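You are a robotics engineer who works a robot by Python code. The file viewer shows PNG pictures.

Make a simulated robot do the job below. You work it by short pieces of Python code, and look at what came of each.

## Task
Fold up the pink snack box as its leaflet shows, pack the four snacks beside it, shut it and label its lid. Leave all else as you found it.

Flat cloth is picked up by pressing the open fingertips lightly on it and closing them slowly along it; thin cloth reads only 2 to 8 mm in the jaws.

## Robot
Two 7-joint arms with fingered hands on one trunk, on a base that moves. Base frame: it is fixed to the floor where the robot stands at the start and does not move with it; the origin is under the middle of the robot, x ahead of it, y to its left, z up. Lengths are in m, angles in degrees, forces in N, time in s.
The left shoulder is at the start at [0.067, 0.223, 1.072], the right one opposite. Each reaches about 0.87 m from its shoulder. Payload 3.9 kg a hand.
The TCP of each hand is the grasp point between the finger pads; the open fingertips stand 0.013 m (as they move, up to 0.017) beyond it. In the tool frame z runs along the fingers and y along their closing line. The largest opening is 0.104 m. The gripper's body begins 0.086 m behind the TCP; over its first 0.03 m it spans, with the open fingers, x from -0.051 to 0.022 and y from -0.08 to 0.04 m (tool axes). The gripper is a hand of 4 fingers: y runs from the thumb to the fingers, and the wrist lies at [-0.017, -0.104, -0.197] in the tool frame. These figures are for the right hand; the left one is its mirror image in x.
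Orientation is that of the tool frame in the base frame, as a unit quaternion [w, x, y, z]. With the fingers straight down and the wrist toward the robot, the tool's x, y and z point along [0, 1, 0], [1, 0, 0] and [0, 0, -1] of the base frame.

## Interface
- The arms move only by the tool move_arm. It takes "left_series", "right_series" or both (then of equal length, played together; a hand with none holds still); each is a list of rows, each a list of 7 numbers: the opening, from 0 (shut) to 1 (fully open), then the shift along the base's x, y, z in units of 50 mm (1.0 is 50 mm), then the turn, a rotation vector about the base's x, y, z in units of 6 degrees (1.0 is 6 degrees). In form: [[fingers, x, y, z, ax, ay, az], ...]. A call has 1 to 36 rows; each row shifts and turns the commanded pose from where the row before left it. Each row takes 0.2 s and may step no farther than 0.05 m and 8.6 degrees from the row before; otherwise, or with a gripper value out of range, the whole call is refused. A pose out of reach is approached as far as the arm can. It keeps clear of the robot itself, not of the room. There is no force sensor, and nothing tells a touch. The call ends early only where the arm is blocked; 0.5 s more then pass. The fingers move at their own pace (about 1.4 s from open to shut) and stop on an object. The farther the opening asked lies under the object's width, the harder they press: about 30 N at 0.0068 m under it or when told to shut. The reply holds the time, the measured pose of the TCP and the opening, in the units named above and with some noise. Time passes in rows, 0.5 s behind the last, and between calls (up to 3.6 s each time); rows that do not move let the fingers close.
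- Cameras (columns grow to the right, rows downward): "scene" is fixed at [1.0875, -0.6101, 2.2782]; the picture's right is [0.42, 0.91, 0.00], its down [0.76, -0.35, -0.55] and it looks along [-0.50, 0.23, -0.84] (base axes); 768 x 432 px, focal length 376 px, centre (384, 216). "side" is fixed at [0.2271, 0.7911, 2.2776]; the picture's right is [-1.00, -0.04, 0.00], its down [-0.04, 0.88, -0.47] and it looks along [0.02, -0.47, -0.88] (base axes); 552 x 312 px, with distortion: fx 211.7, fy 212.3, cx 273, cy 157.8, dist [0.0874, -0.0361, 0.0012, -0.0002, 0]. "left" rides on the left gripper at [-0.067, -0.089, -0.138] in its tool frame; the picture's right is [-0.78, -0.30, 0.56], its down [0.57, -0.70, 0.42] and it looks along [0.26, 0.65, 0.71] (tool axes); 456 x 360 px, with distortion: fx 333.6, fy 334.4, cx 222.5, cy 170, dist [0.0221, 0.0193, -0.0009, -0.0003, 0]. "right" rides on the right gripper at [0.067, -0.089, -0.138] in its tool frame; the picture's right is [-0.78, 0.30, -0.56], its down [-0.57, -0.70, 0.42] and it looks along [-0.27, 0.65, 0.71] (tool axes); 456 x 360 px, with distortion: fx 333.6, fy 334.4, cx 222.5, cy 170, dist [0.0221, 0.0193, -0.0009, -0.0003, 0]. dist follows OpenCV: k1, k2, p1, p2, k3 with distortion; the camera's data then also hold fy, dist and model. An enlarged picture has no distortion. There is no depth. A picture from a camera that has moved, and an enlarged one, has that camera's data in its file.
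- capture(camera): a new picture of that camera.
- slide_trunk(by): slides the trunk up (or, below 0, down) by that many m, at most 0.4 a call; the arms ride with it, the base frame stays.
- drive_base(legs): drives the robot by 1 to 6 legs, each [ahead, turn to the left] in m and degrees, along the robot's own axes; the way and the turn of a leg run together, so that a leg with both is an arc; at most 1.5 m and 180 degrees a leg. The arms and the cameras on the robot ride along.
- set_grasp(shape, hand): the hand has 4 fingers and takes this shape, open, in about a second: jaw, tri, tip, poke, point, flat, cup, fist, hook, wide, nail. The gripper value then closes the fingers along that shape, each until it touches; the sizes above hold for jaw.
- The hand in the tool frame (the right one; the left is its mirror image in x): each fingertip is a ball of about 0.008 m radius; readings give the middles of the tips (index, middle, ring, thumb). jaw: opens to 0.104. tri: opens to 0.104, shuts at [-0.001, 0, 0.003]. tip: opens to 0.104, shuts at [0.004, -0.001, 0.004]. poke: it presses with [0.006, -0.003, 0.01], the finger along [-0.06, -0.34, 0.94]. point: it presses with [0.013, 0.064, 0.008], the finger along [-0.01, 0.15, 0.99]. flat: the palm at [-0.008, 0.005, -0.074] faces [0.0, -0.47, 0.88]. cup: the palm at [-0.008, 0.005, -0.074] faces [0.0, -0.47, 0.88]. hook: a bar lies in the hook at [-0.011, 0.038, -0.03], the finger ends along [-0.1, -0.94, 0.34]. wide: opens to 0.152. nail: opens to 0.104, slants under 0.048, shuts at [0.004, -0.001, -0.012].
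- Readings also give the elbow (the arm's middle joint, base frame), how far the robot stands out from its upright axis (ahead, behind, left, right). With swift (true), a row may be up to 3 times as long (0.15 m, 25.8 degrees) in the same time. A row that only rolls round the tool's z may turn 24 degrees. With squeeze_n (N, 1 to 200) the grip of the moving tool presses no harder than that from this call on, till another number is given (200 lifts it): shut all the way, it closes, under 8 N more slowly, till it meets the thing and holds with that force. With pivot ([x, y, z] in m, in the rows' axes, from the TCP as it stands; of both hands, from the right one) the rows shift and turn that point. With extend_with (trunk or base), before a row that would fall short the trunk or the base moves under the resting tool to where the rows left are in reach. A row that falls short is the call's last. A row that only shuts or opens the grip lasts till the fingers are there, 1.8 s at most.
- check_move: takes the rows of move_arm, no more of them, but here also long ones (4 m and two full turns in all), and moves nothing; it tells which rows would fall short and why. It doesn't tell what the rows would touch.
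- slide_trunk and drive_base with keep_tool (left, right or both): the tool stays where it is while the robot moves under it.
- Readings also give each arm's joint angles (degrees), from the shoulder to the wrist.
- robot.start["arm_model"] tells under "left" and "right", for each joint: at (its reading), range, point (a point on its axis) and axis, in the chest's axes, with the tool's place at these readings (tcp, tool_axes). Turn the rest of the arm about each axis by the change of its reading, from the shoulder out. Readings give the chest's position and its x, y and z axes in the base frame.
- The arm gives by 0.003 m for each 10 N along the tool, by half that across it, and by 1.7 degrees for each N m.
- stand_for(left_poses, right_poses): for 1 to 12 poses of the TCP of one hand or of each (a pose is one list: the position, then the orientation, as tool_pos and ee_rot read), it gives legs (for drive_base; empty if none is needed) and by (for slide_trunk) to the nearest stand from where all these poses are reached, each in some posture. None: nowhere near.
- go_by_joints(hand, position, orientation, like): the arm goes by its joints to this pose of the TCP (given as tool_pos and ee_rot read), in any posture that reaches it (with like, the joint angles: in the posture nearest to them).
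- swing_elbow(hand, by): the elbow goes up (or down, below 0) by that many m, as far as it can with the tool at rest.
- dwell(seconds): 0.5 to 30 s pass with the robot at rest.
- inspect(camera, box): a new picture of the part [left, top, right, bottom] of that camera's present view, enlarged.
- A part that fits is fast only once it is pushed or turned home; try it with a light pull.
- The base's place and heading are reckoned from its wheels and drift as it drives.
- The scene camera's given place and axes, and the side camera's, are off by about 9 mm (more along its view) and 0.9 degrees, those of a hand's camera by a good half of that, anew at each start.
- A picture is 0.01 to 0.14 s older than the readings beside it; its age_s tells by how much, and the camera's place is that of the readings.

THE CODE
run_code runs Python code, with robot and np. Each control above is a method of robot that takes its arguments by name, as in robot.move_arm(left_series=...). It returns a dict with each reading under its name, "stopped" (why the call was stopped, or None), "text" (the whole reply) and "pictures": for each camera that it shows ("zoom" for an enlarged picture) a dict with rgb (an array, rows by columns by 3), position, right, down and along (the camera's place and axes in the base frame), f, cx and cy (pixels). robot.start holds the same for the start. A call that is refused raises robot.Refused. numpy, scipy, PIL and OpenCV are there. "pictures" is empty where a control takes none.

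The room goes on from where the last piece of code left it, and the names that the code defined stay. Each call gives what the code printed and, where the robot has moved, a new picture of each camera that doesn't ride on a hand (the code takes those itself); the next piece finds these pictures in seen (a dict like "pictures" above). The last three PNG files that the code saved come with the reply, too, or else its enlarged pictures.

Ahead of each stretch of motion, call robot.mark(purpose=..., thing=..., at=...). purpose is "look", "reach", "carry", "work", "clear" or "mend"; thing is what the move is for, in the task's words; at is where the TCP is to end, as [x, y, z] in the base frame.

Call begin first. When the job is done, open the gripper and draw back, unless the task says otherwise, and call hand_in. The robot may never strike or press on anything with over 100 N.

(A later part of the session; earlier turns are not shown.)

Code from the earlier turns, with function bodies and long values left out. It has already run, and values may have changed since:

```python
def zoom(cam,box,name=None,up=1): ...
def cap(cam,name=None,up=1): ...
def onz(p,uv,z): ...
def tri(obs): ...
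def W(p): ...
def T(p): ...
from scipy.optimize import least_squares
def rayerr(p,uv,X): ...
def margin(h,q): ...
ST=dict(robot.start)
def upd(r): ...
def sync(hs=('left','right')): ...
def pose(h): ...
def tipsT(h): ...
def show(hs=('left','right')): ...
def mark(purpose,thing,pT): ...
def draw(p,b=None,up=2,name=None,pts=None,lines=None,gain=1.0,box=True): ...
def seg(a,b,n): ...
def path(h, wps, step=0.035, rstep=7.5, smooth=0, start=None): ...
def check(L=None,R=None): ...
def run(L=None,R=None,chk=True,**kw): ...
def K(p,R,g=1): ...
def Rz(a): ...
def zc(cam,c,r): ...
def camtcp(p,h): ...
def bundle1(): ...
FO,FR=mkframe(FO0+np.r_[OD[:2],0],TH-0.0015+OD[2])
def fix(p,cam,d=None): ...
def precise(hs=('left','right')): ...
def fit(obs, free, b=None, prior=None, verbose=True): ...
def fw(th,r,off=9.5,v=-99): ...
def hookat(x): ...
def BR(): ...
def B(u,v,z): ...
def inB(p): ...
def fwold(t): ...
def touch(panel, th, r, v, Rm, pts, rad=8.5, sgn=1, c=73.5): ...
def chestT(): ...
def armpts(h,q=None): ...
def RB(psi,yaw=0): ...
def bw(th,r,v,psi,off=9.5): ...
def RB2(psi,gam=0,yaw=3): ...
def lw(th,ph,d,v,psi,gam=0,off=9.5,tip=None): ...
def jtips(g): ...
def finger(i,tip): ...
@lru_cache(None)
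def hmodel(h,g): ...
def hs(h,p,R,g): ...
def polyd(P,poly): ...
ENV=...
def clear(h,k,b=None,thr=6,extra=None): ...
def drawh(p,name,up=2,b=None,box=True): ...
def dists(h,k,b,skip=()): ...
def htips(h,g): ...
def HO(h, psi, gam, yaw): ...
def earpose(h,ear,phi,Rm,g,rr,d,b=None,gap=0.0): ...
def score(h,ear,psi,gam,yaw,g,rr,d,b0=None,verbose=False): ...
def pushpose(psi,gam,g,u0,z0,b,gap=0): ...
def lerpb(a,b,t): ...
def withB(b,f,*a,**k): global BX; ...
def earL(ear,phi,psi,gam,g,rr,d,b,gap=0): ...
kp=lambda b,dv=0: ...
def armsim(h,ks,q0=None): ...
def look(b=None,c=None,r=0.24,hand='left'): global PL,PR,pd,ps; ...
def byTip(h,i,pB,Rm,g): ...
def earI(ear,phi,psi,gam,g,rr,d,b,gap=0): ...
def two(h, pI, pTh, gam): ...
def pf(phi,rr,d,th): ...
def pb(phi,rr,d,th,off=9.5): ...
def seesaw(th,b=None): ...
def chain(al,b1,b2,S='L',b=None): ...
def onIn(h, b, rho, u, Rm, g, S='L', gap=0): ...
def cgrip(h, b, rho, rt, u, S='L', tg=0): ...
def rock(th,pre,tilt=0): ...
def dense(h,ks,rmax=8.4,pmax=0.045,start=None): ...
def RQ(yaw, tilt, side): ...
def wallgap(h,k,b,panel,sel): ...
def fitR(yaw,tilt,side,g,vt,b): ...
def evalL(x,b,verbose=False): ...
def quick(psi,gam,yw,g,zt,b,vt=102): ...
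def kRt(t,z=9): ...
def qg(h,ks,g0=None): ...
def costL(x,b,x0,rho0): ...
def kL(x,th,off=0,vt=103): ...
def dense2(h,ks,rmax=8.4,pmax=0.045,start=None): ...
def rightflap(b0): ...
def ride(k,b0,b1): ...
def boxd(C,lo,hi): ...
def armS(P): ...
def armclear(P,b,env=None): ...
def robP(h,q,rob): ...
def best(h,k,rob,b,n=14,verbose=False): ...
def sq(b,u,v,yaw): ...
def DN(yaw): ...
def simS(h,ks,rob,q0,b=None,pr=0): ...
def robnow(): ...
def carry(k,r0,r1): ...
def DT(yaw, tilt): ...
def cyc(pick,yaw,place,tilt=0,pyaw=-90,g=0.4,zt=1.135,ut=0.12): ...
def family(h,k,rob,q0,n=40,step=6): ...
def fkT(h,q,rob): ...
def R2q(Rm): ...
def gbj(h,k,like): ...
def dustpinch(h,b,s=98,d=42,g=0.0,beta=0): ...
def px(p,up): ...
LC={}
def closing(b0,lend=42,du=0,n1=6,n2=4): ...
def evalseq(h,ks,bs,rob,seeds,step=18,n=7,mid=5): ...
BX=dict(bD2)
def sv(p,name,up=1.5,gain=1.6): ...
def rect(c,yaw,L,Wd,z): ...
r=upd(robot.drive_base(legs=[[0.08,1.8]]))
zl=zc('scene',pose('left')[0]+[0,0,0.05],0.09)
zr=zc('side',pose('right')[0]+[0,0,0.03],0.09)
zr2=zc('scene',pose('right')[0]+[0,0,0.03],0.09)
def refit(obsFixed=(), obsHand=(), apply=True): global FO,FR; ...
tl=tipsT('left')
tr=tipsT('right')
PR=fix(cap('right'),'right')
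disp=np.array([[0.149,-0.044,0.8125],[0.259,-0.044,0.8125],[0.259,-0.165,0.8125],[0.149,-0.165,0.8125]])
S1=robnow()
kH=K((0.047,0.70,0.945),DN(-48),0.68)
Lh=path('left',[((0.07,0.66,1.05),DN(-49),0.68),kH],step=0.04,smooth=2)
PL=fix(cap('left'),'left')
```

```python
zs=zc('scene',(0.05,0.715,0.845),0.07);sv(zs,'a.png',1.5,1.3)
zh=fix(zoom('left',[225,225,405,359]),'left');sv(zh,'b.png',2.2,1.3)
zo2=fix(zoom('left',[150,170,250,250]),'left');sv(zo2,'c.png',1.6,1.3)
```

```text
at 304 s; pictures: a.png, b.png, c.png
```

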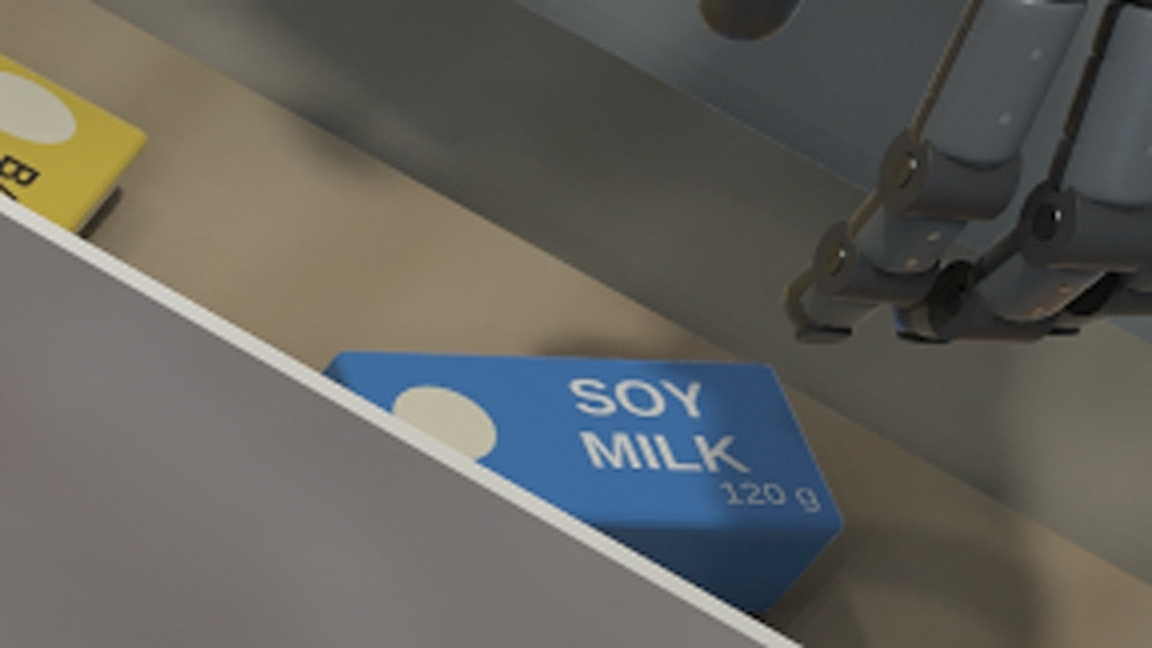

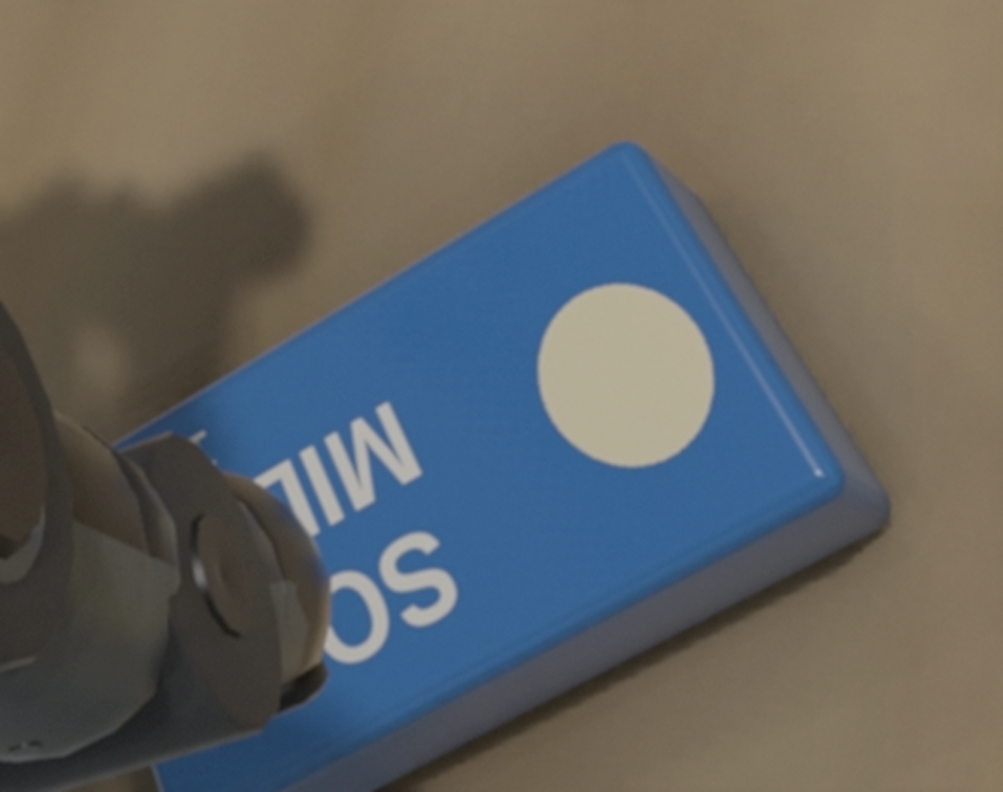

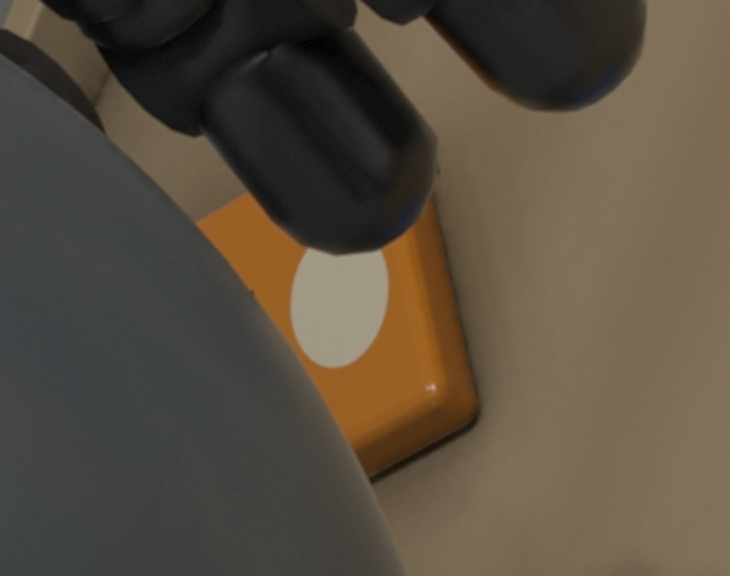

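```python
for n,a,b_ in(('disc',(444,425),(626,375)),('corner',(340,352),(842,492)),('Mtop',(580,431),(423,476)),('Mbot',(594,466),(389,402))):
    X,e=tri([(zs,px(a,1.5)),(zh,px(b_,2.2))]);print(n,np.round(T(X)*1000,1),e)
for z in(0.843,0.846):
    print(z,'hand',np.round(T(onz(zh,px([(626,136),(846,494),(112,445),(230,785),(152,768)],2.2),z))*1000,1)[:,:2].tolist())
    print(z,'scene',np.round(T(onz(zs,px([(340,351),(770,366),(843,524)],1.5),z))*1000,1)[:,:2].tolist())
print('bottom',np.round(T(onz(zh,px([(893,522),(700,195),(385,790)],2.2),0.8135))*1000,1)[:,:2].tolist())
print('orange bottom',np.round(T(onz(zo2,px([(482,422),(436,195),(372,480)],1.6),0.8135))*1000,1)[:,:2].tolist())
print('orange top',np.round(T(onz(zo2,px([(445,402),(197,222),(246,193),(340,298)],1.6),0.829))*1000,1)[:,:2].tolist())
zo=zc('scene',(0.21,0.635,0.84),0.07)
print('orange scene top',np.round(T(onz(zo,px([(803,486),(738,298),(630,478)],1.5),0.829))*1000,1)[:,:2].tolist(),'bottom',np.round(T(onz(zo,px([(780,514),(600,499)],1.5),0.8135))*1000,1)[:,:2].tolist())
```

```text
disc [ 25.4 699.6 841.1] [0.0009, 0.0009]
corner [  0.  705.7 839.4] [0.001, 0.001]
Mtop [ 47.1 718.  842. ] [0.0011, 0.0011]
Mbot [ 53.7 710.6 841.9] [0.0011, 0.0011]
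0.843 hand [[31.5, 671.3], [-0.3, 706.2], [92.7, 727.3], [63.3, 760.2], [74.3, 762.4]]
0.843 scene [[-1.0, 701.0], [67.3, 763.3], [97.8, 730.5]]
0.846 hand [[30.4, 671.9], [-1.0, 706.3], [90.8, 727.2], [61.8, 759.7], [72.6, 761.8]]
0.846 scene [[-0.9, 697.2], [67.2, 759.4], [97.7, 726.6]]
bottom [[0.9, 706.1], [30.7, 671.4], [56.1, 757.6]]
orange bottom [[166.4, 673.7], [189.0, 641.1], [183.0, 685.3]]
orange top [[160.9, 674.8], [220.7, 655.0], [212.5, 649.3], [186.2, 663.0]]
orange scene top [[250.3, 671.9], [220.7, 711.8], [223.9, 648.5]] bottom [[252.2, 680.3], [223.9, 657.5]]
at 304 s; pictures: 628_zoom.png
```

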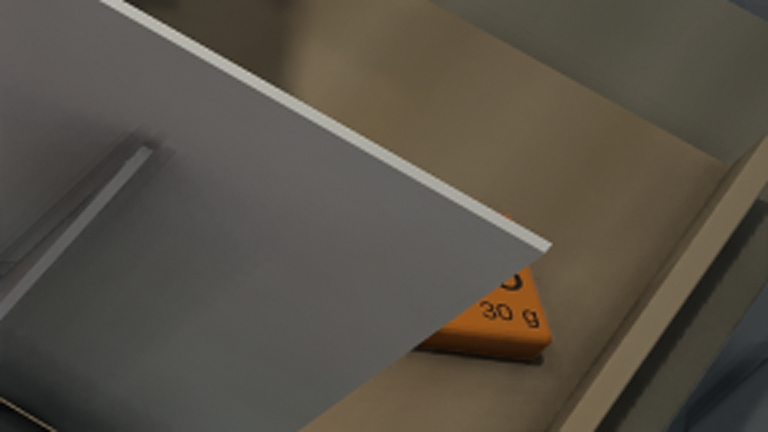

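```python
kS=K((0.0497,0.7185,0.8335),DN(-48),0.66)
Ld=path('left',[(kS[0]+[0,0,0.045],kS[1],0.66),(kS[0],None,0.66,0.024)],step=0.035,smooth=1)
def topath(k0,kP,g=0,zt=1.135):
    y0=np.degrees(np.arctan2(k0[1][1,1],k0[1][0,1]));y1=np.degrees(np.arctan2(kP[1][1,1],kP[1][0,1]))
    return path('left',[(k0[0]+[0,0,0.03],k0[1],g,0.03),((0.7*k0[0][0]+0.03,k0[0][1]-0.04,0.99),DN(y0+(y1-y0)*0.12),g),((0.10,0.55,zt),DN(y0+(y1-y0)*0.4),g),((0.08,0.28,zt),DN(y0+(y1-y0)*0.75),g),(kP[0]+[0.035,0.02,0.125],DN(y1+2),g),(kP[0]+[0.004,0,0.055],kP[1],g)],start=k0,step=0.047,smooth=2)
kP=K(B(12,36,22),HO('left',0,90,0),0)
Lc=topath(kS,kP);Lf=seg(Lc[-1],kP,3)
o=simS('left',Ld+Lc+Lf,S1,ST['left_joint angles'],BX,pr=3);print(min(x[2] for x in o))
print([(i,c) for i,k in enumerate(Lc+Lf) for c in clear('left',K(k[0],k[1],0.6),BX,thr=15)])
```

```text
0 [0.05 0.71 0.91] [ 68  82 -91  74 143 -44 -67] e0.000 m21 39 wall/fore [-0.31  0.74  1.28]
3 [0.05 0.72 0.83] [ 59  71 -87  60 147 -43 -77] e0.000 m16 30 wall/fore [-0.29  0.72  1.23]
6 [0.05 0.72 0.86] [ 62  75 -89  65 146 -43 -74] e0.000 m17 31 wall/fore [-0.29  0.73  1.24]
9 [0.06 0.69 0.95] [ 73  82 -92  76 141 -47 -65] e0.000 m23 54 wall/fore [-0.31  0.74  1.29]
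12 [0.08 0.63 1.05] [ 85  83 -91  82 135 -55 -55] e0.000 m28 101 wall/elbow [-0.3   0.73  1.33]
15 [0.1  0.54 1.12] [ 94  77 -88  83 134 -61 -48] e0.000 m30 125 wall/elbow [-0.28  0.7   1.35]
18 [0.09 0.42 1.14] [ 98  68 -88  88 131 -57 -39] e0.000 m33 161 wall/elbow [-0.25  0.67  1.36]
21 [0.07 0.29 1.12] [101  54 -88  88 128 -52 -33] e0.000 m35 195 leaf/fore [-0.21  0.61  1.36]
24 [0.01 0.2  1.05] [101  46 -95  98 120 -38 -23] e0.000 m43 136 leaf/fore [-0.19  0.57  1.35]
27 [-0.05  0.13  0.96] [ 102   32 -106  101  109  -21   -9] e0.000 m40 107 leaf/fore [-0.17  0.51  1.34]
30 [-0.09  0.1   0.87] [ 104   18 -121   96   98   -5    5] e0.000 m26 82 leaf/fore [-0.17  0.44  1.32]
32 [-0.09  0.1   0.84] [ 105   10 -129   92  100    4    8] e0.000 m18 76 dustL/fore [-0.17  0.41  1.31]
(np.float64(0.030523753568019993), 'wall/fore')
[(0, 'BOARD/midtip 16'), (27, 'topL/thumb1 12'), (27, 'inL/thumb1 12'), (27, 'dustL/cam 13'), (28, 'base/midtip 9'), (28, 'efL/thumb1 14'), (28, 'inL/thumb1 12'), (28, 'dustL/cam 9'), (28, 'BOARD/midtip 11')]
at 304 s; pictures: none, as the robot has not moved
```

```python
mark('reach','soy milk snack',kS[0])
run(qg('left',Ld)+[K(kS[0],kS[1],0)],squeeze_n=14);show(['left'])
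PL=fix(cap('left'),'left');draw(PL,BX,name='a.png',up=2.0,gain=1.4,pts=tipsT('left'),lines=[rect(kS[0],42,0.0915,0.047,0.8418)])
if 0.040<ST['left_width']<0.050:
    mark('carry','soy milk snack',kP[0])
    run(Lc[:5]);show(['left'])
    PL=fix(cap('left'),'left');PS2=PL;draw(PL,BX,name='b.png',up=2.0,gain=1.4,pts=tipsT('left'))
```

```text
t 306.5 stopped None robot [0.0396, 0.4644, 21.9] chest [0.04, 0.4624, 1.2446]
left jaw p [0.0506 0.7186 0.8345] err mm [0.9 0.1 1. ] rot err [-0.1 -0.1 -0.3] w 0.0415 q [56.9, 71.7, -83.7, 60.7, 144.4, -44.1, -76.3] elb [-0.29  0.72  1.22]
   tips [[61.9, 691.6, 831.0], [76.6, 705.0, 830.4], [91.4, 720.3, 834.5], [29.4, 742.5, 832.2]]
t 308.0 stopped None robot [0.0396, 0.4644, 21.9] chest [0.0403, 0.4596, 1.2451]
left jaw p [0.0573 0.705  0.9087] err mm [2.3 0.6 0.9] rot err [ 0.2 -0.3 -0.1] w 0.0406 q [63.8, 80.2, -84.4, 72.8, 138.9, -45.7, -66.8] elb [-0.31  0.74  1.26]
   tips [[68.0, 677.7, 905.1], [83.1, 690.7, 904.6], [99.7, 705.0, 908.2], [36.8, 729.4, 906.5]]
at 308 s; pictures: scene, side, a.png, b.png
```

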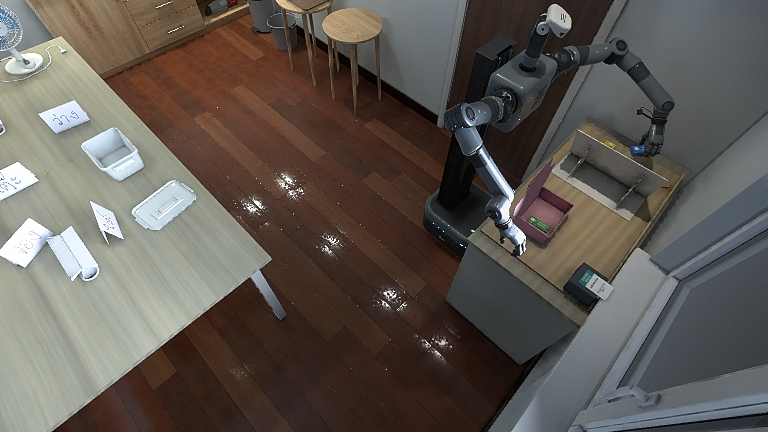

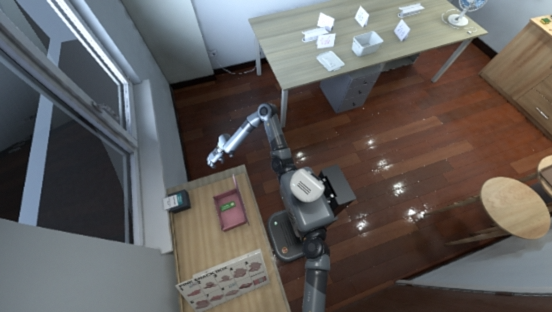

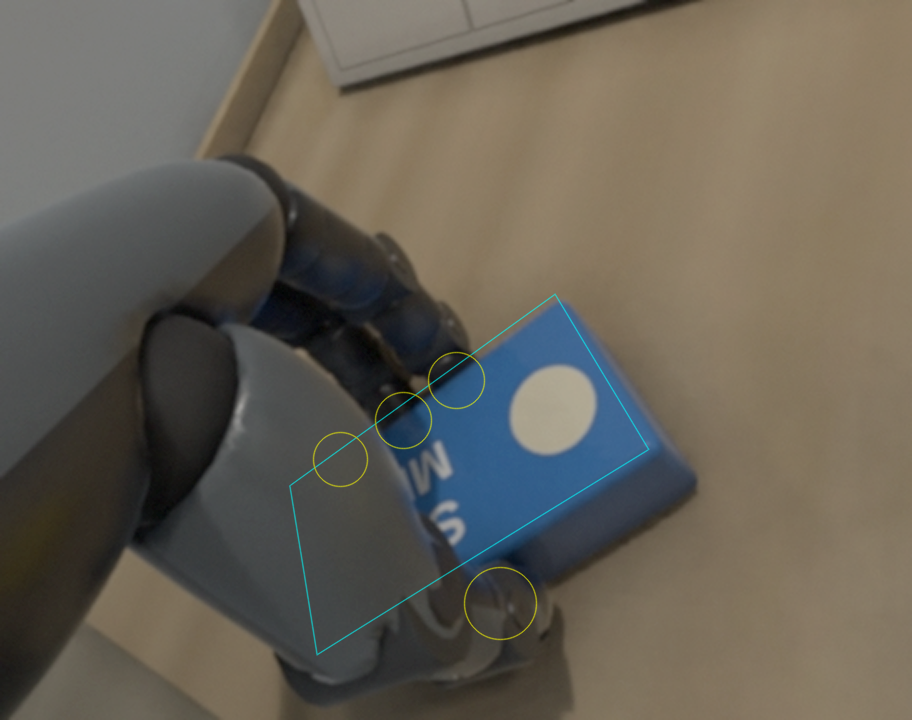

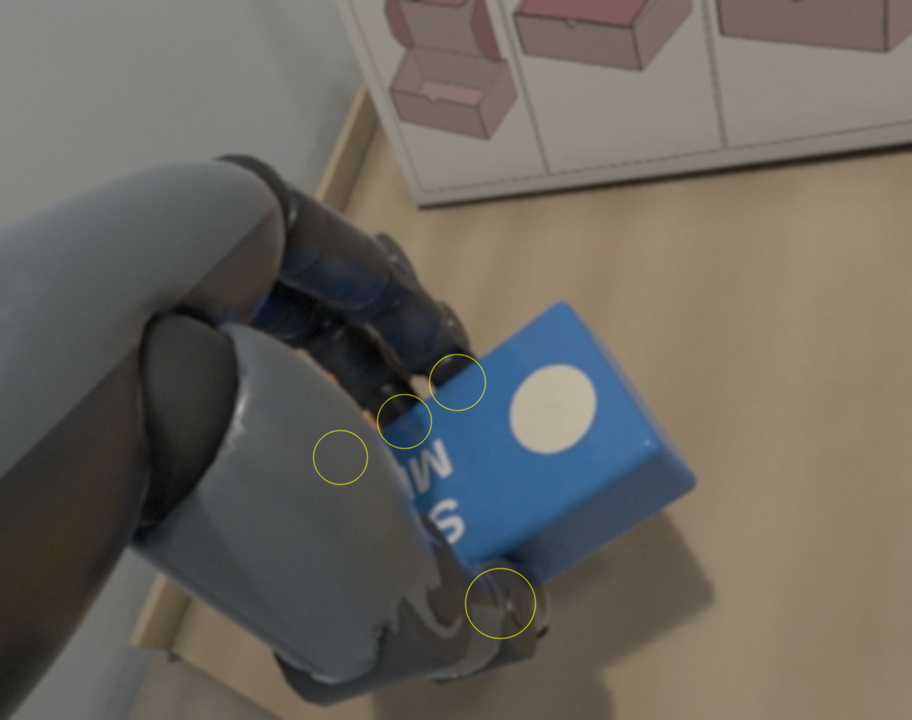

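```python
o=simS('left',Lc[5:]+Lf,robnow(),ST['left_joint angles'],BX);print(min(x[2] for x in o),min(margin('left',x[0]) for x in o))
run(Lc[5:-2]);show(['left']);print(np.round(inB(pose('left')[0])))
look(BX,hand='left',c=B(0,0,60),r=0.2)
```

```text
(np.float64(0.0352909937686585), 'leaf/fore') 26.93730225513812
t 312.3 stopped None robot [0.0396, 0.4644, 21.9] chest [0.04, 0.4608, 1.2495]
left jaw p [-0.0526  0.1286  0.9574] err mm [-0.   0.3 -0.9] rot err [ 0.1  0.1 -0.1] w 0.04 q [94.8, 34.0, -99.5, 101.2, 98.9, -27.3, -5.8] elb [-0.17  0.53  1.31]
   tips [[-60.5, 100.4, 953.7], [-40.6, 101.8, 953.1], [-18.8, 103.1, 956.6], [-54.4, 160.4, 955.3]]
[ 50.  61. 144.]
at 312 s; pictures: scene, side, a.png, b.png, c.png
```

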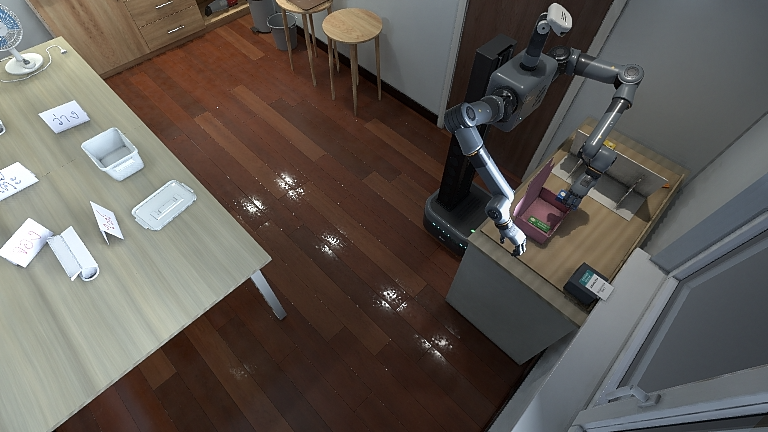

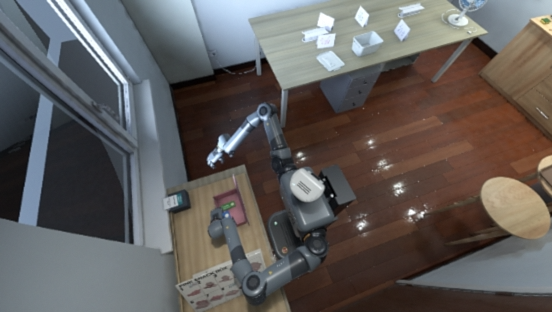

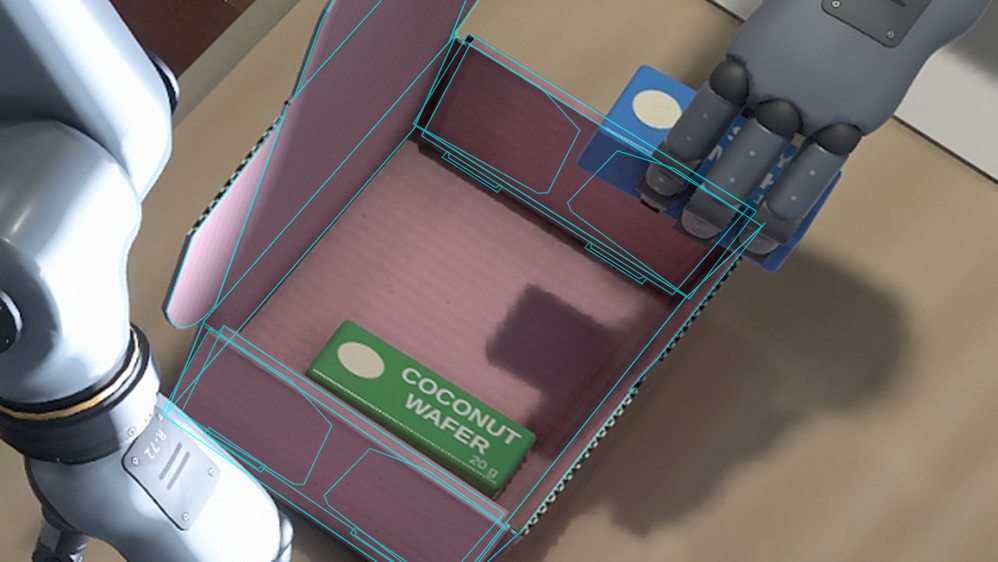

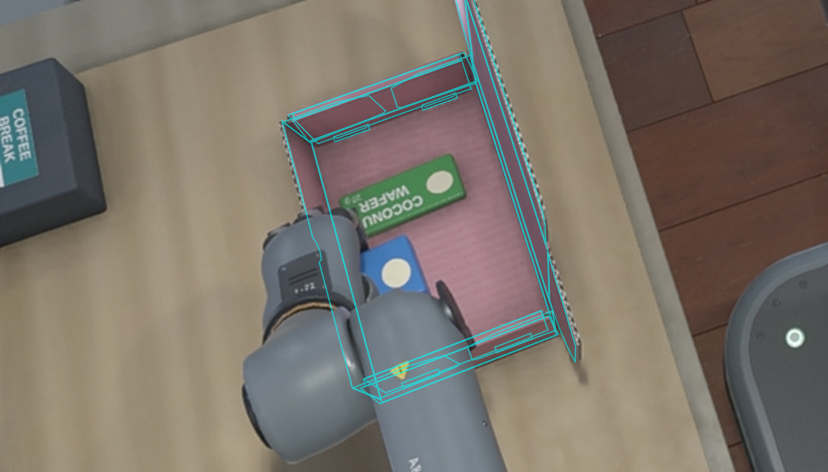

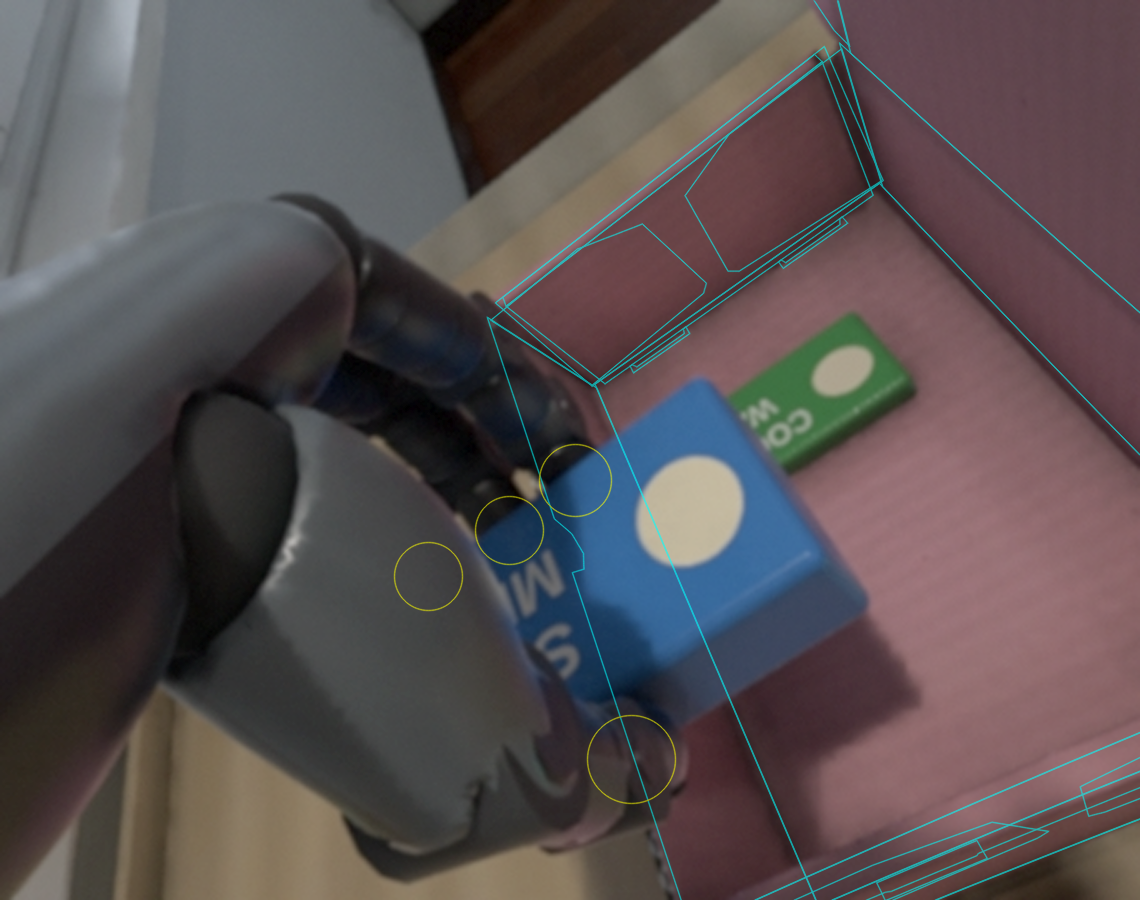

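```python
kP=K(B(10,39,22.3),HO('left',0,90,0),0)
Lf=path('left',[(B(22,45,108),kP[1],0),(B(11,39,55),kP[1],0),(kP[0],None,0,0.018)],step=0.03,smooth=1)
o=simS('left',Lf,robnow(),ST['left_joint angles'],BX);print(min(x[2] for x in o),np.round(o[-1][0]),clear('left',K(kP[0],kP[1],0.58),BX,thr=10))
mark('carry','soy milk snack',kP[0])
run(Lf);show(['left'])
look(BX,hand='left',c=B(0,0,60),r=0.2)
```

```text
(np.float64(0.030432632105851308), 'leaf/fore') [  87.   21. -111.   93.   78.  -15.    9.] ['base/midtip 9', 'inL/thumb1 9', 'dustL/cam 7', 'BOARD/midtip 11']
t 314.0 stopped None robot [0.0396, 0.4644, 21.9] chest [0.0398, 0.4611, 1.2508]
left jaw p [-0.0917  0.1059  0.8365] err mm [0.7 0.7 0.7] rot err [-0.  -0.1  0.1] w 0.0402 q [86.5, 21.8, -111.0, 93.8, 76.9, -14.9, 9.9] elb [-0.16  0.49  1.24]
   tips [[-100.4, 77.9, 832.9], [-80.5, 78.7, 832.3], [-59.2, 81.1, 835.9], [-93.8, 138.2, 833.2]]
at 314 s; pictures: scene, side, a.png, b.png, c.png
```

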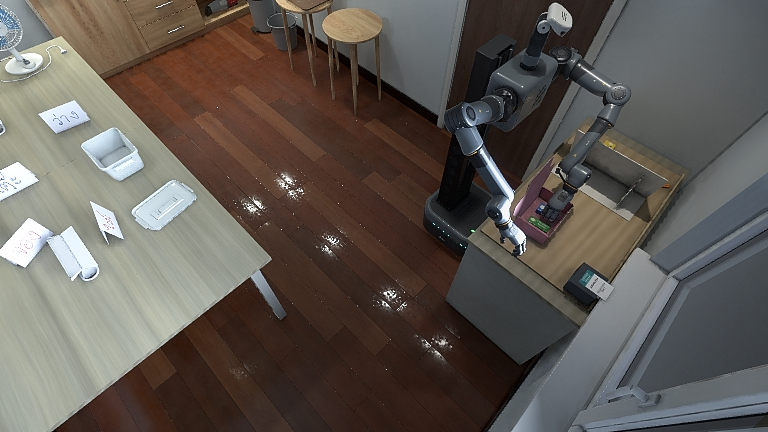

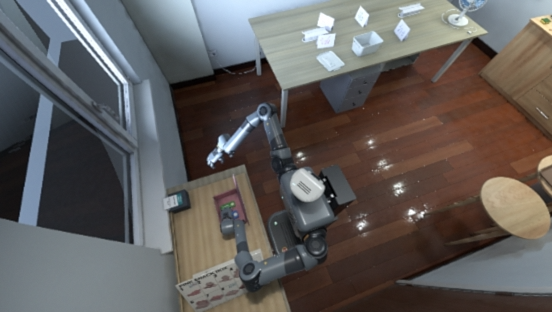

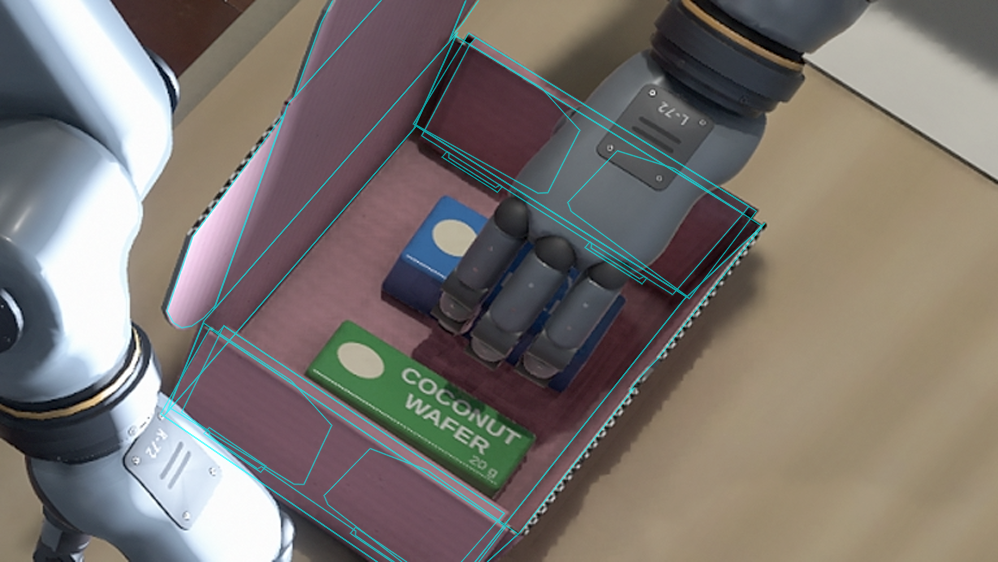

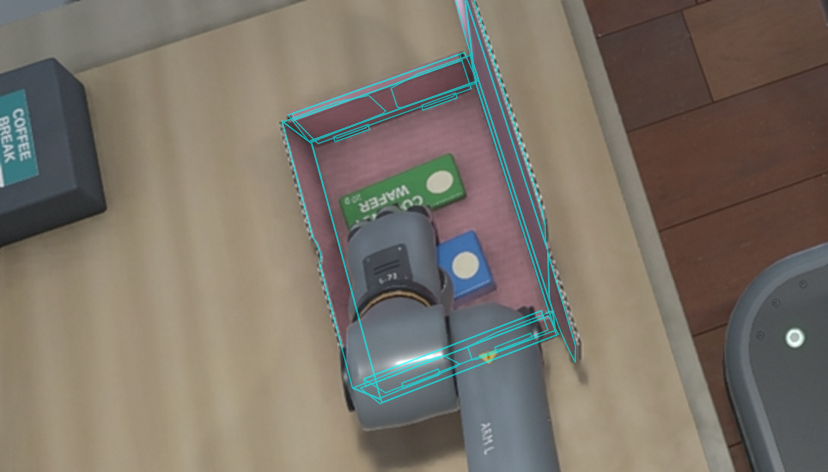

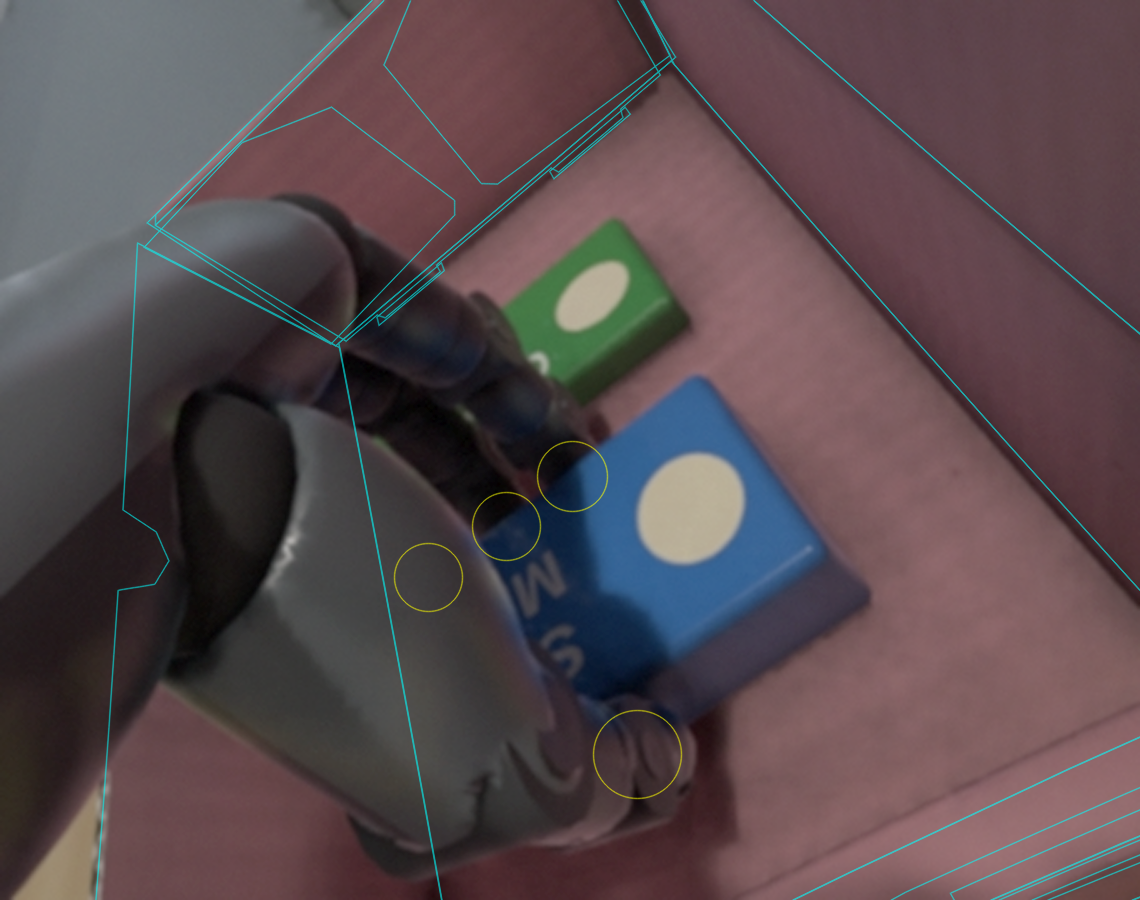

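```python
def frompath(k0,kH,g0,g1,zt=1.125):
    y0=np.degrees(np.arctan2(k0[1][1,1],k0[1][0,1]));y1=np.degrees(np.arctan2(kH[1][1,1],kH[1][0,1]))
    return path('left',[(k0[0]+[0.004,-0.002,0.05],k0[1],g0),(k0[0]+[0.04,0.015,0.12],DN(y0+4),g0),((0.08,0.28,zt),DN(y0+(y1-y0)*0.28),g1),((0.09,0.53,zt),DN(y0+(y1-y0)*0.62),g1),((0.7*kH[0][0]+0.03,kH[0][1]-0.035,1.01),DN(y0+(y1-y0)*0.92),g1),(kH[0],kH[1],g1)],start=k0,step=0.047,smooth=2)
kO=K(kP[0],kP[1],0.56);kHb=K((-0.087,0.70,0.925),DN(0),0.74)
Lb=frompath(kO,kHb,0.56,0.74)
kB=K((-0.087,0.705,0.829),DN(0),0.74);kPb=K(B(12,-38,30),HO('left',0,90,0),0);Lc=topath(kB,kPb)
o=simS('left',Lb+seg(kHb,kB,3)+Lc+seg(Lc[-1],kPb,2),robnow(),ST['left_joint angles'],BX,pr=4);print(min(x[2] for x in o),max(x[1] for x in o))
print([(i,c) for i,k in enumerate(Lb) for c in clear('left',k,BX,thr=12)])
```

```text
0 [-0.09  0.1   0.86] [  90   23 -110   96   82  -16    8] e0.000 m36 47 leaf/fore [-0.16  0.49  1.26]
4 [-0.03  0.15  0.98] [  99   38 -101  102  101  -26   -2] e0.000 m41 109 leaf/fore [-0.17  0.54  1.33]
8 [0.06 0.25 1.1 ] [102  54 -94  98 114 -40  -9] e0.000 m45 168 leaf/fore [-0.21  0.61  1.37]
12 [0.08 0.4  1.12] [104  72 -99 103 112 -42  -3] e0.000 m40 149 wall/elbow [-0.27  0.68  1.38]
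16 [0.06 0.56 1.1 ] [ 104   92 -107  111  100  -38   10] e0.000 m32 94 wall/elbow [-0.35  0.73  1.37]
20 [-0.03  0.66  1.01] [  94  112 -119  127   63  -29   42] e0.000 m17 64 wall/elbow [-0.45  0.76  1.34]
24 [-0.09  0.7   0.89] [  83  108 -136  115   -3  -11  103] e0.000 m11 61 wall/elbow [-0.44  0.77  1.33]
28 [-0.09  0.7   0.84] [  61  101 -118  103  -37   -8  140] e0.000 m29 59 wall/elbow [-0.41  0.77  1.31]
32 [-0.06  0.68  0.92] [ 101  107 -147  119   26  -13   73] e0.000 m0 64 wall/elbow [-0.43  0.76  1.34]
36 [0.02 0.62 1.05] [ 122   99 -138  118   91  -28   17] e0.000 m8 82 wall/elbow [-0.39  0.75  1.38]
40 [0.09 0.5  1.13] [ 119   78 -119   99  126  -38  -13] e0.000 m27 141 wall/elbow [-0.3   0.69  1.41]
44 [0.08 0.33 1.13] [ 115   59 -108   95  131  -39  -19] e0.000 m32 205 leaf/fore [-0.24  0.62  1.42]
48 [0.02 0.18 1.06] [ 113   41 -106   96  128  -30  -17] e0.000 m35 160 leaf/fore [-0.19  0.54  1.4 ]
52 [-0.05  0.06  0.96] [ 108   18 -108   87  123  -20  -14] e0.000 m39 130 tuck/fore [-0.18  0.43  1.35]
56 [-0.09  0.03  0.84] [  99    2 -117   77  119  -10  -12] e0.000 m25 69 tuck/fore [-0.18  0.37  1.27]
(np.float64(0.04748296197375517), 'leaf/fore') 0.000174320042544306
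[(0, 'topL/thumb1 11'), (0, 'inL/thumb1 11')]
at 314 s; pictures: none, as the robot has not moved
```

```python
mark('clear','soy milk snack',Lb[3][0])
run([kO]+Lb[:1]) if False else None
LL=[kO]+qg('left',Lb,0.56)
if check(LL):
    run(LL[:5]) if False else None
    mark('reach','banana snack',kB[0])
    run(LL)
show(['left'])
PL=fix(cap('left'),'left');draw(PL,BX,name='a.png',up=2.2,gain=1.4,pts=tipsT('left'),lines=[rect((-0.087,0.705),90,0.08,0.055,0.832)])
zy=zc('scene',(-0.08,0.70,0.84),0.07);sv(zy,'b.png',1.5,1.3)
ps=zc('scene',B(0,0,60),0.2);draw(ps,BX,name='c.png',up=1.3,gain=1.3)
```

```text
every row is in reach
t 320.4 stopped None robot [0.0396, 0.4644, 21.9] chest [0.0405, 0.4608, 1.2448]
left jaw p [-0.087   0.7012  0.9247] err mm [-0.   1.2 -0.3] rot err [ 0.1 -0.2  0.1] w 0.0799 q [77.8, 114.8, -123.7, 124.3, 24.3, -16.6, 74.8] elb [-0.47  0.76  1.34]
   tips [[-41.2, 690.1, 920.5], [-40.8, 711.5, 920.8], [-41.3, 735.0, 925.0], [-133.7, 700.5, 921.6]]
at 320 s; pictures: scene, side, a.png, b.png, c.png
```

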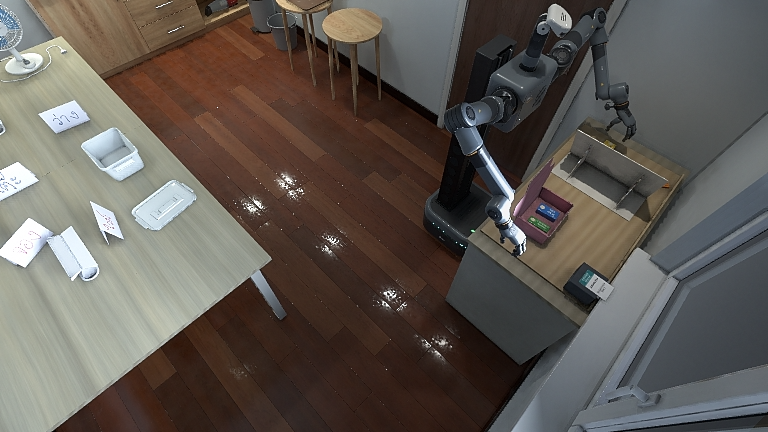

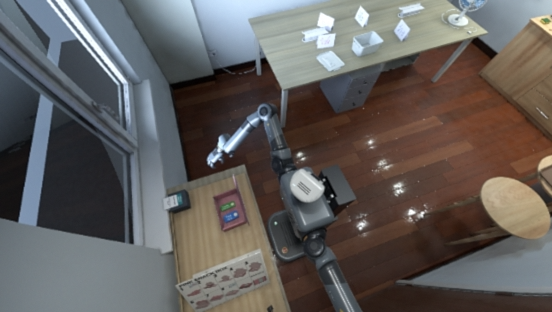

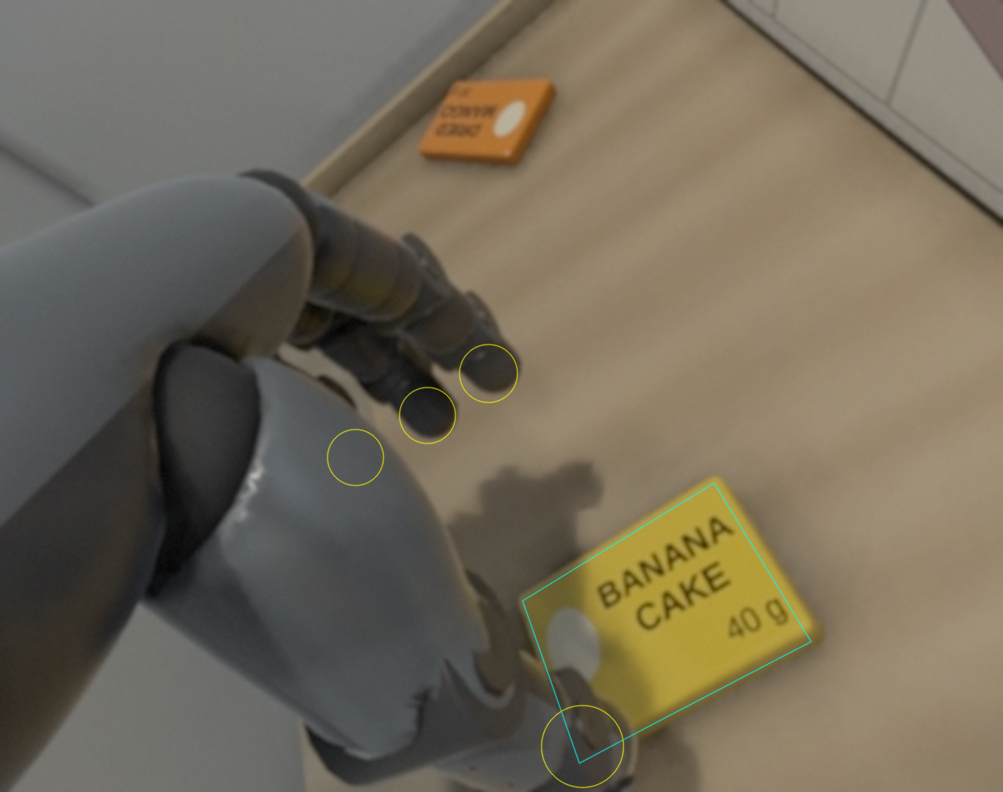

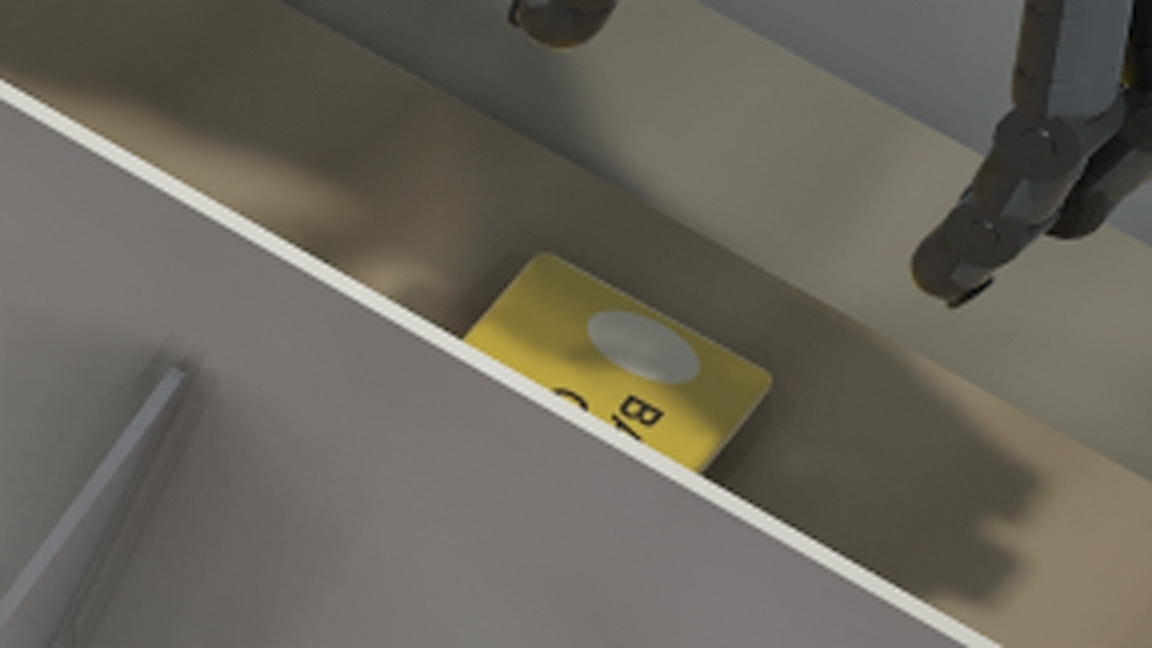

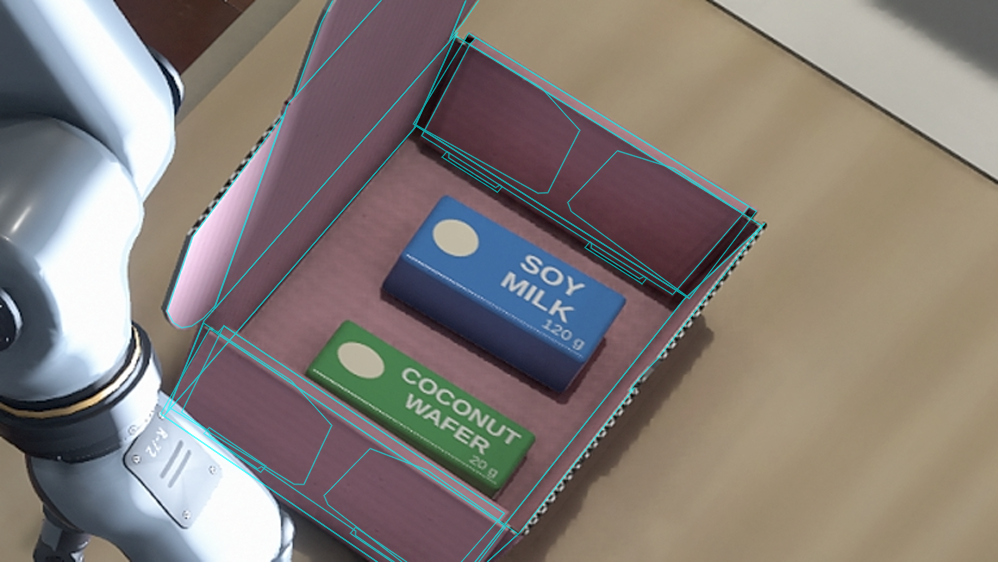

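```python
zb=fix(zoom('left',[215,200,395,355]),'left');sv(zb,'a.png',2.2,1.3)
zm=fix(zoom('left',[180,15,265,85]),'left');sv(zm,'b.png',2.2,1.3)
zo=zc('scene',(0.225,0.68,0.825),0.07);sv(zo,'c.png',1.5,1.3)
```

```text
at 320 s; pictures: a.png, b.png, c.png
```

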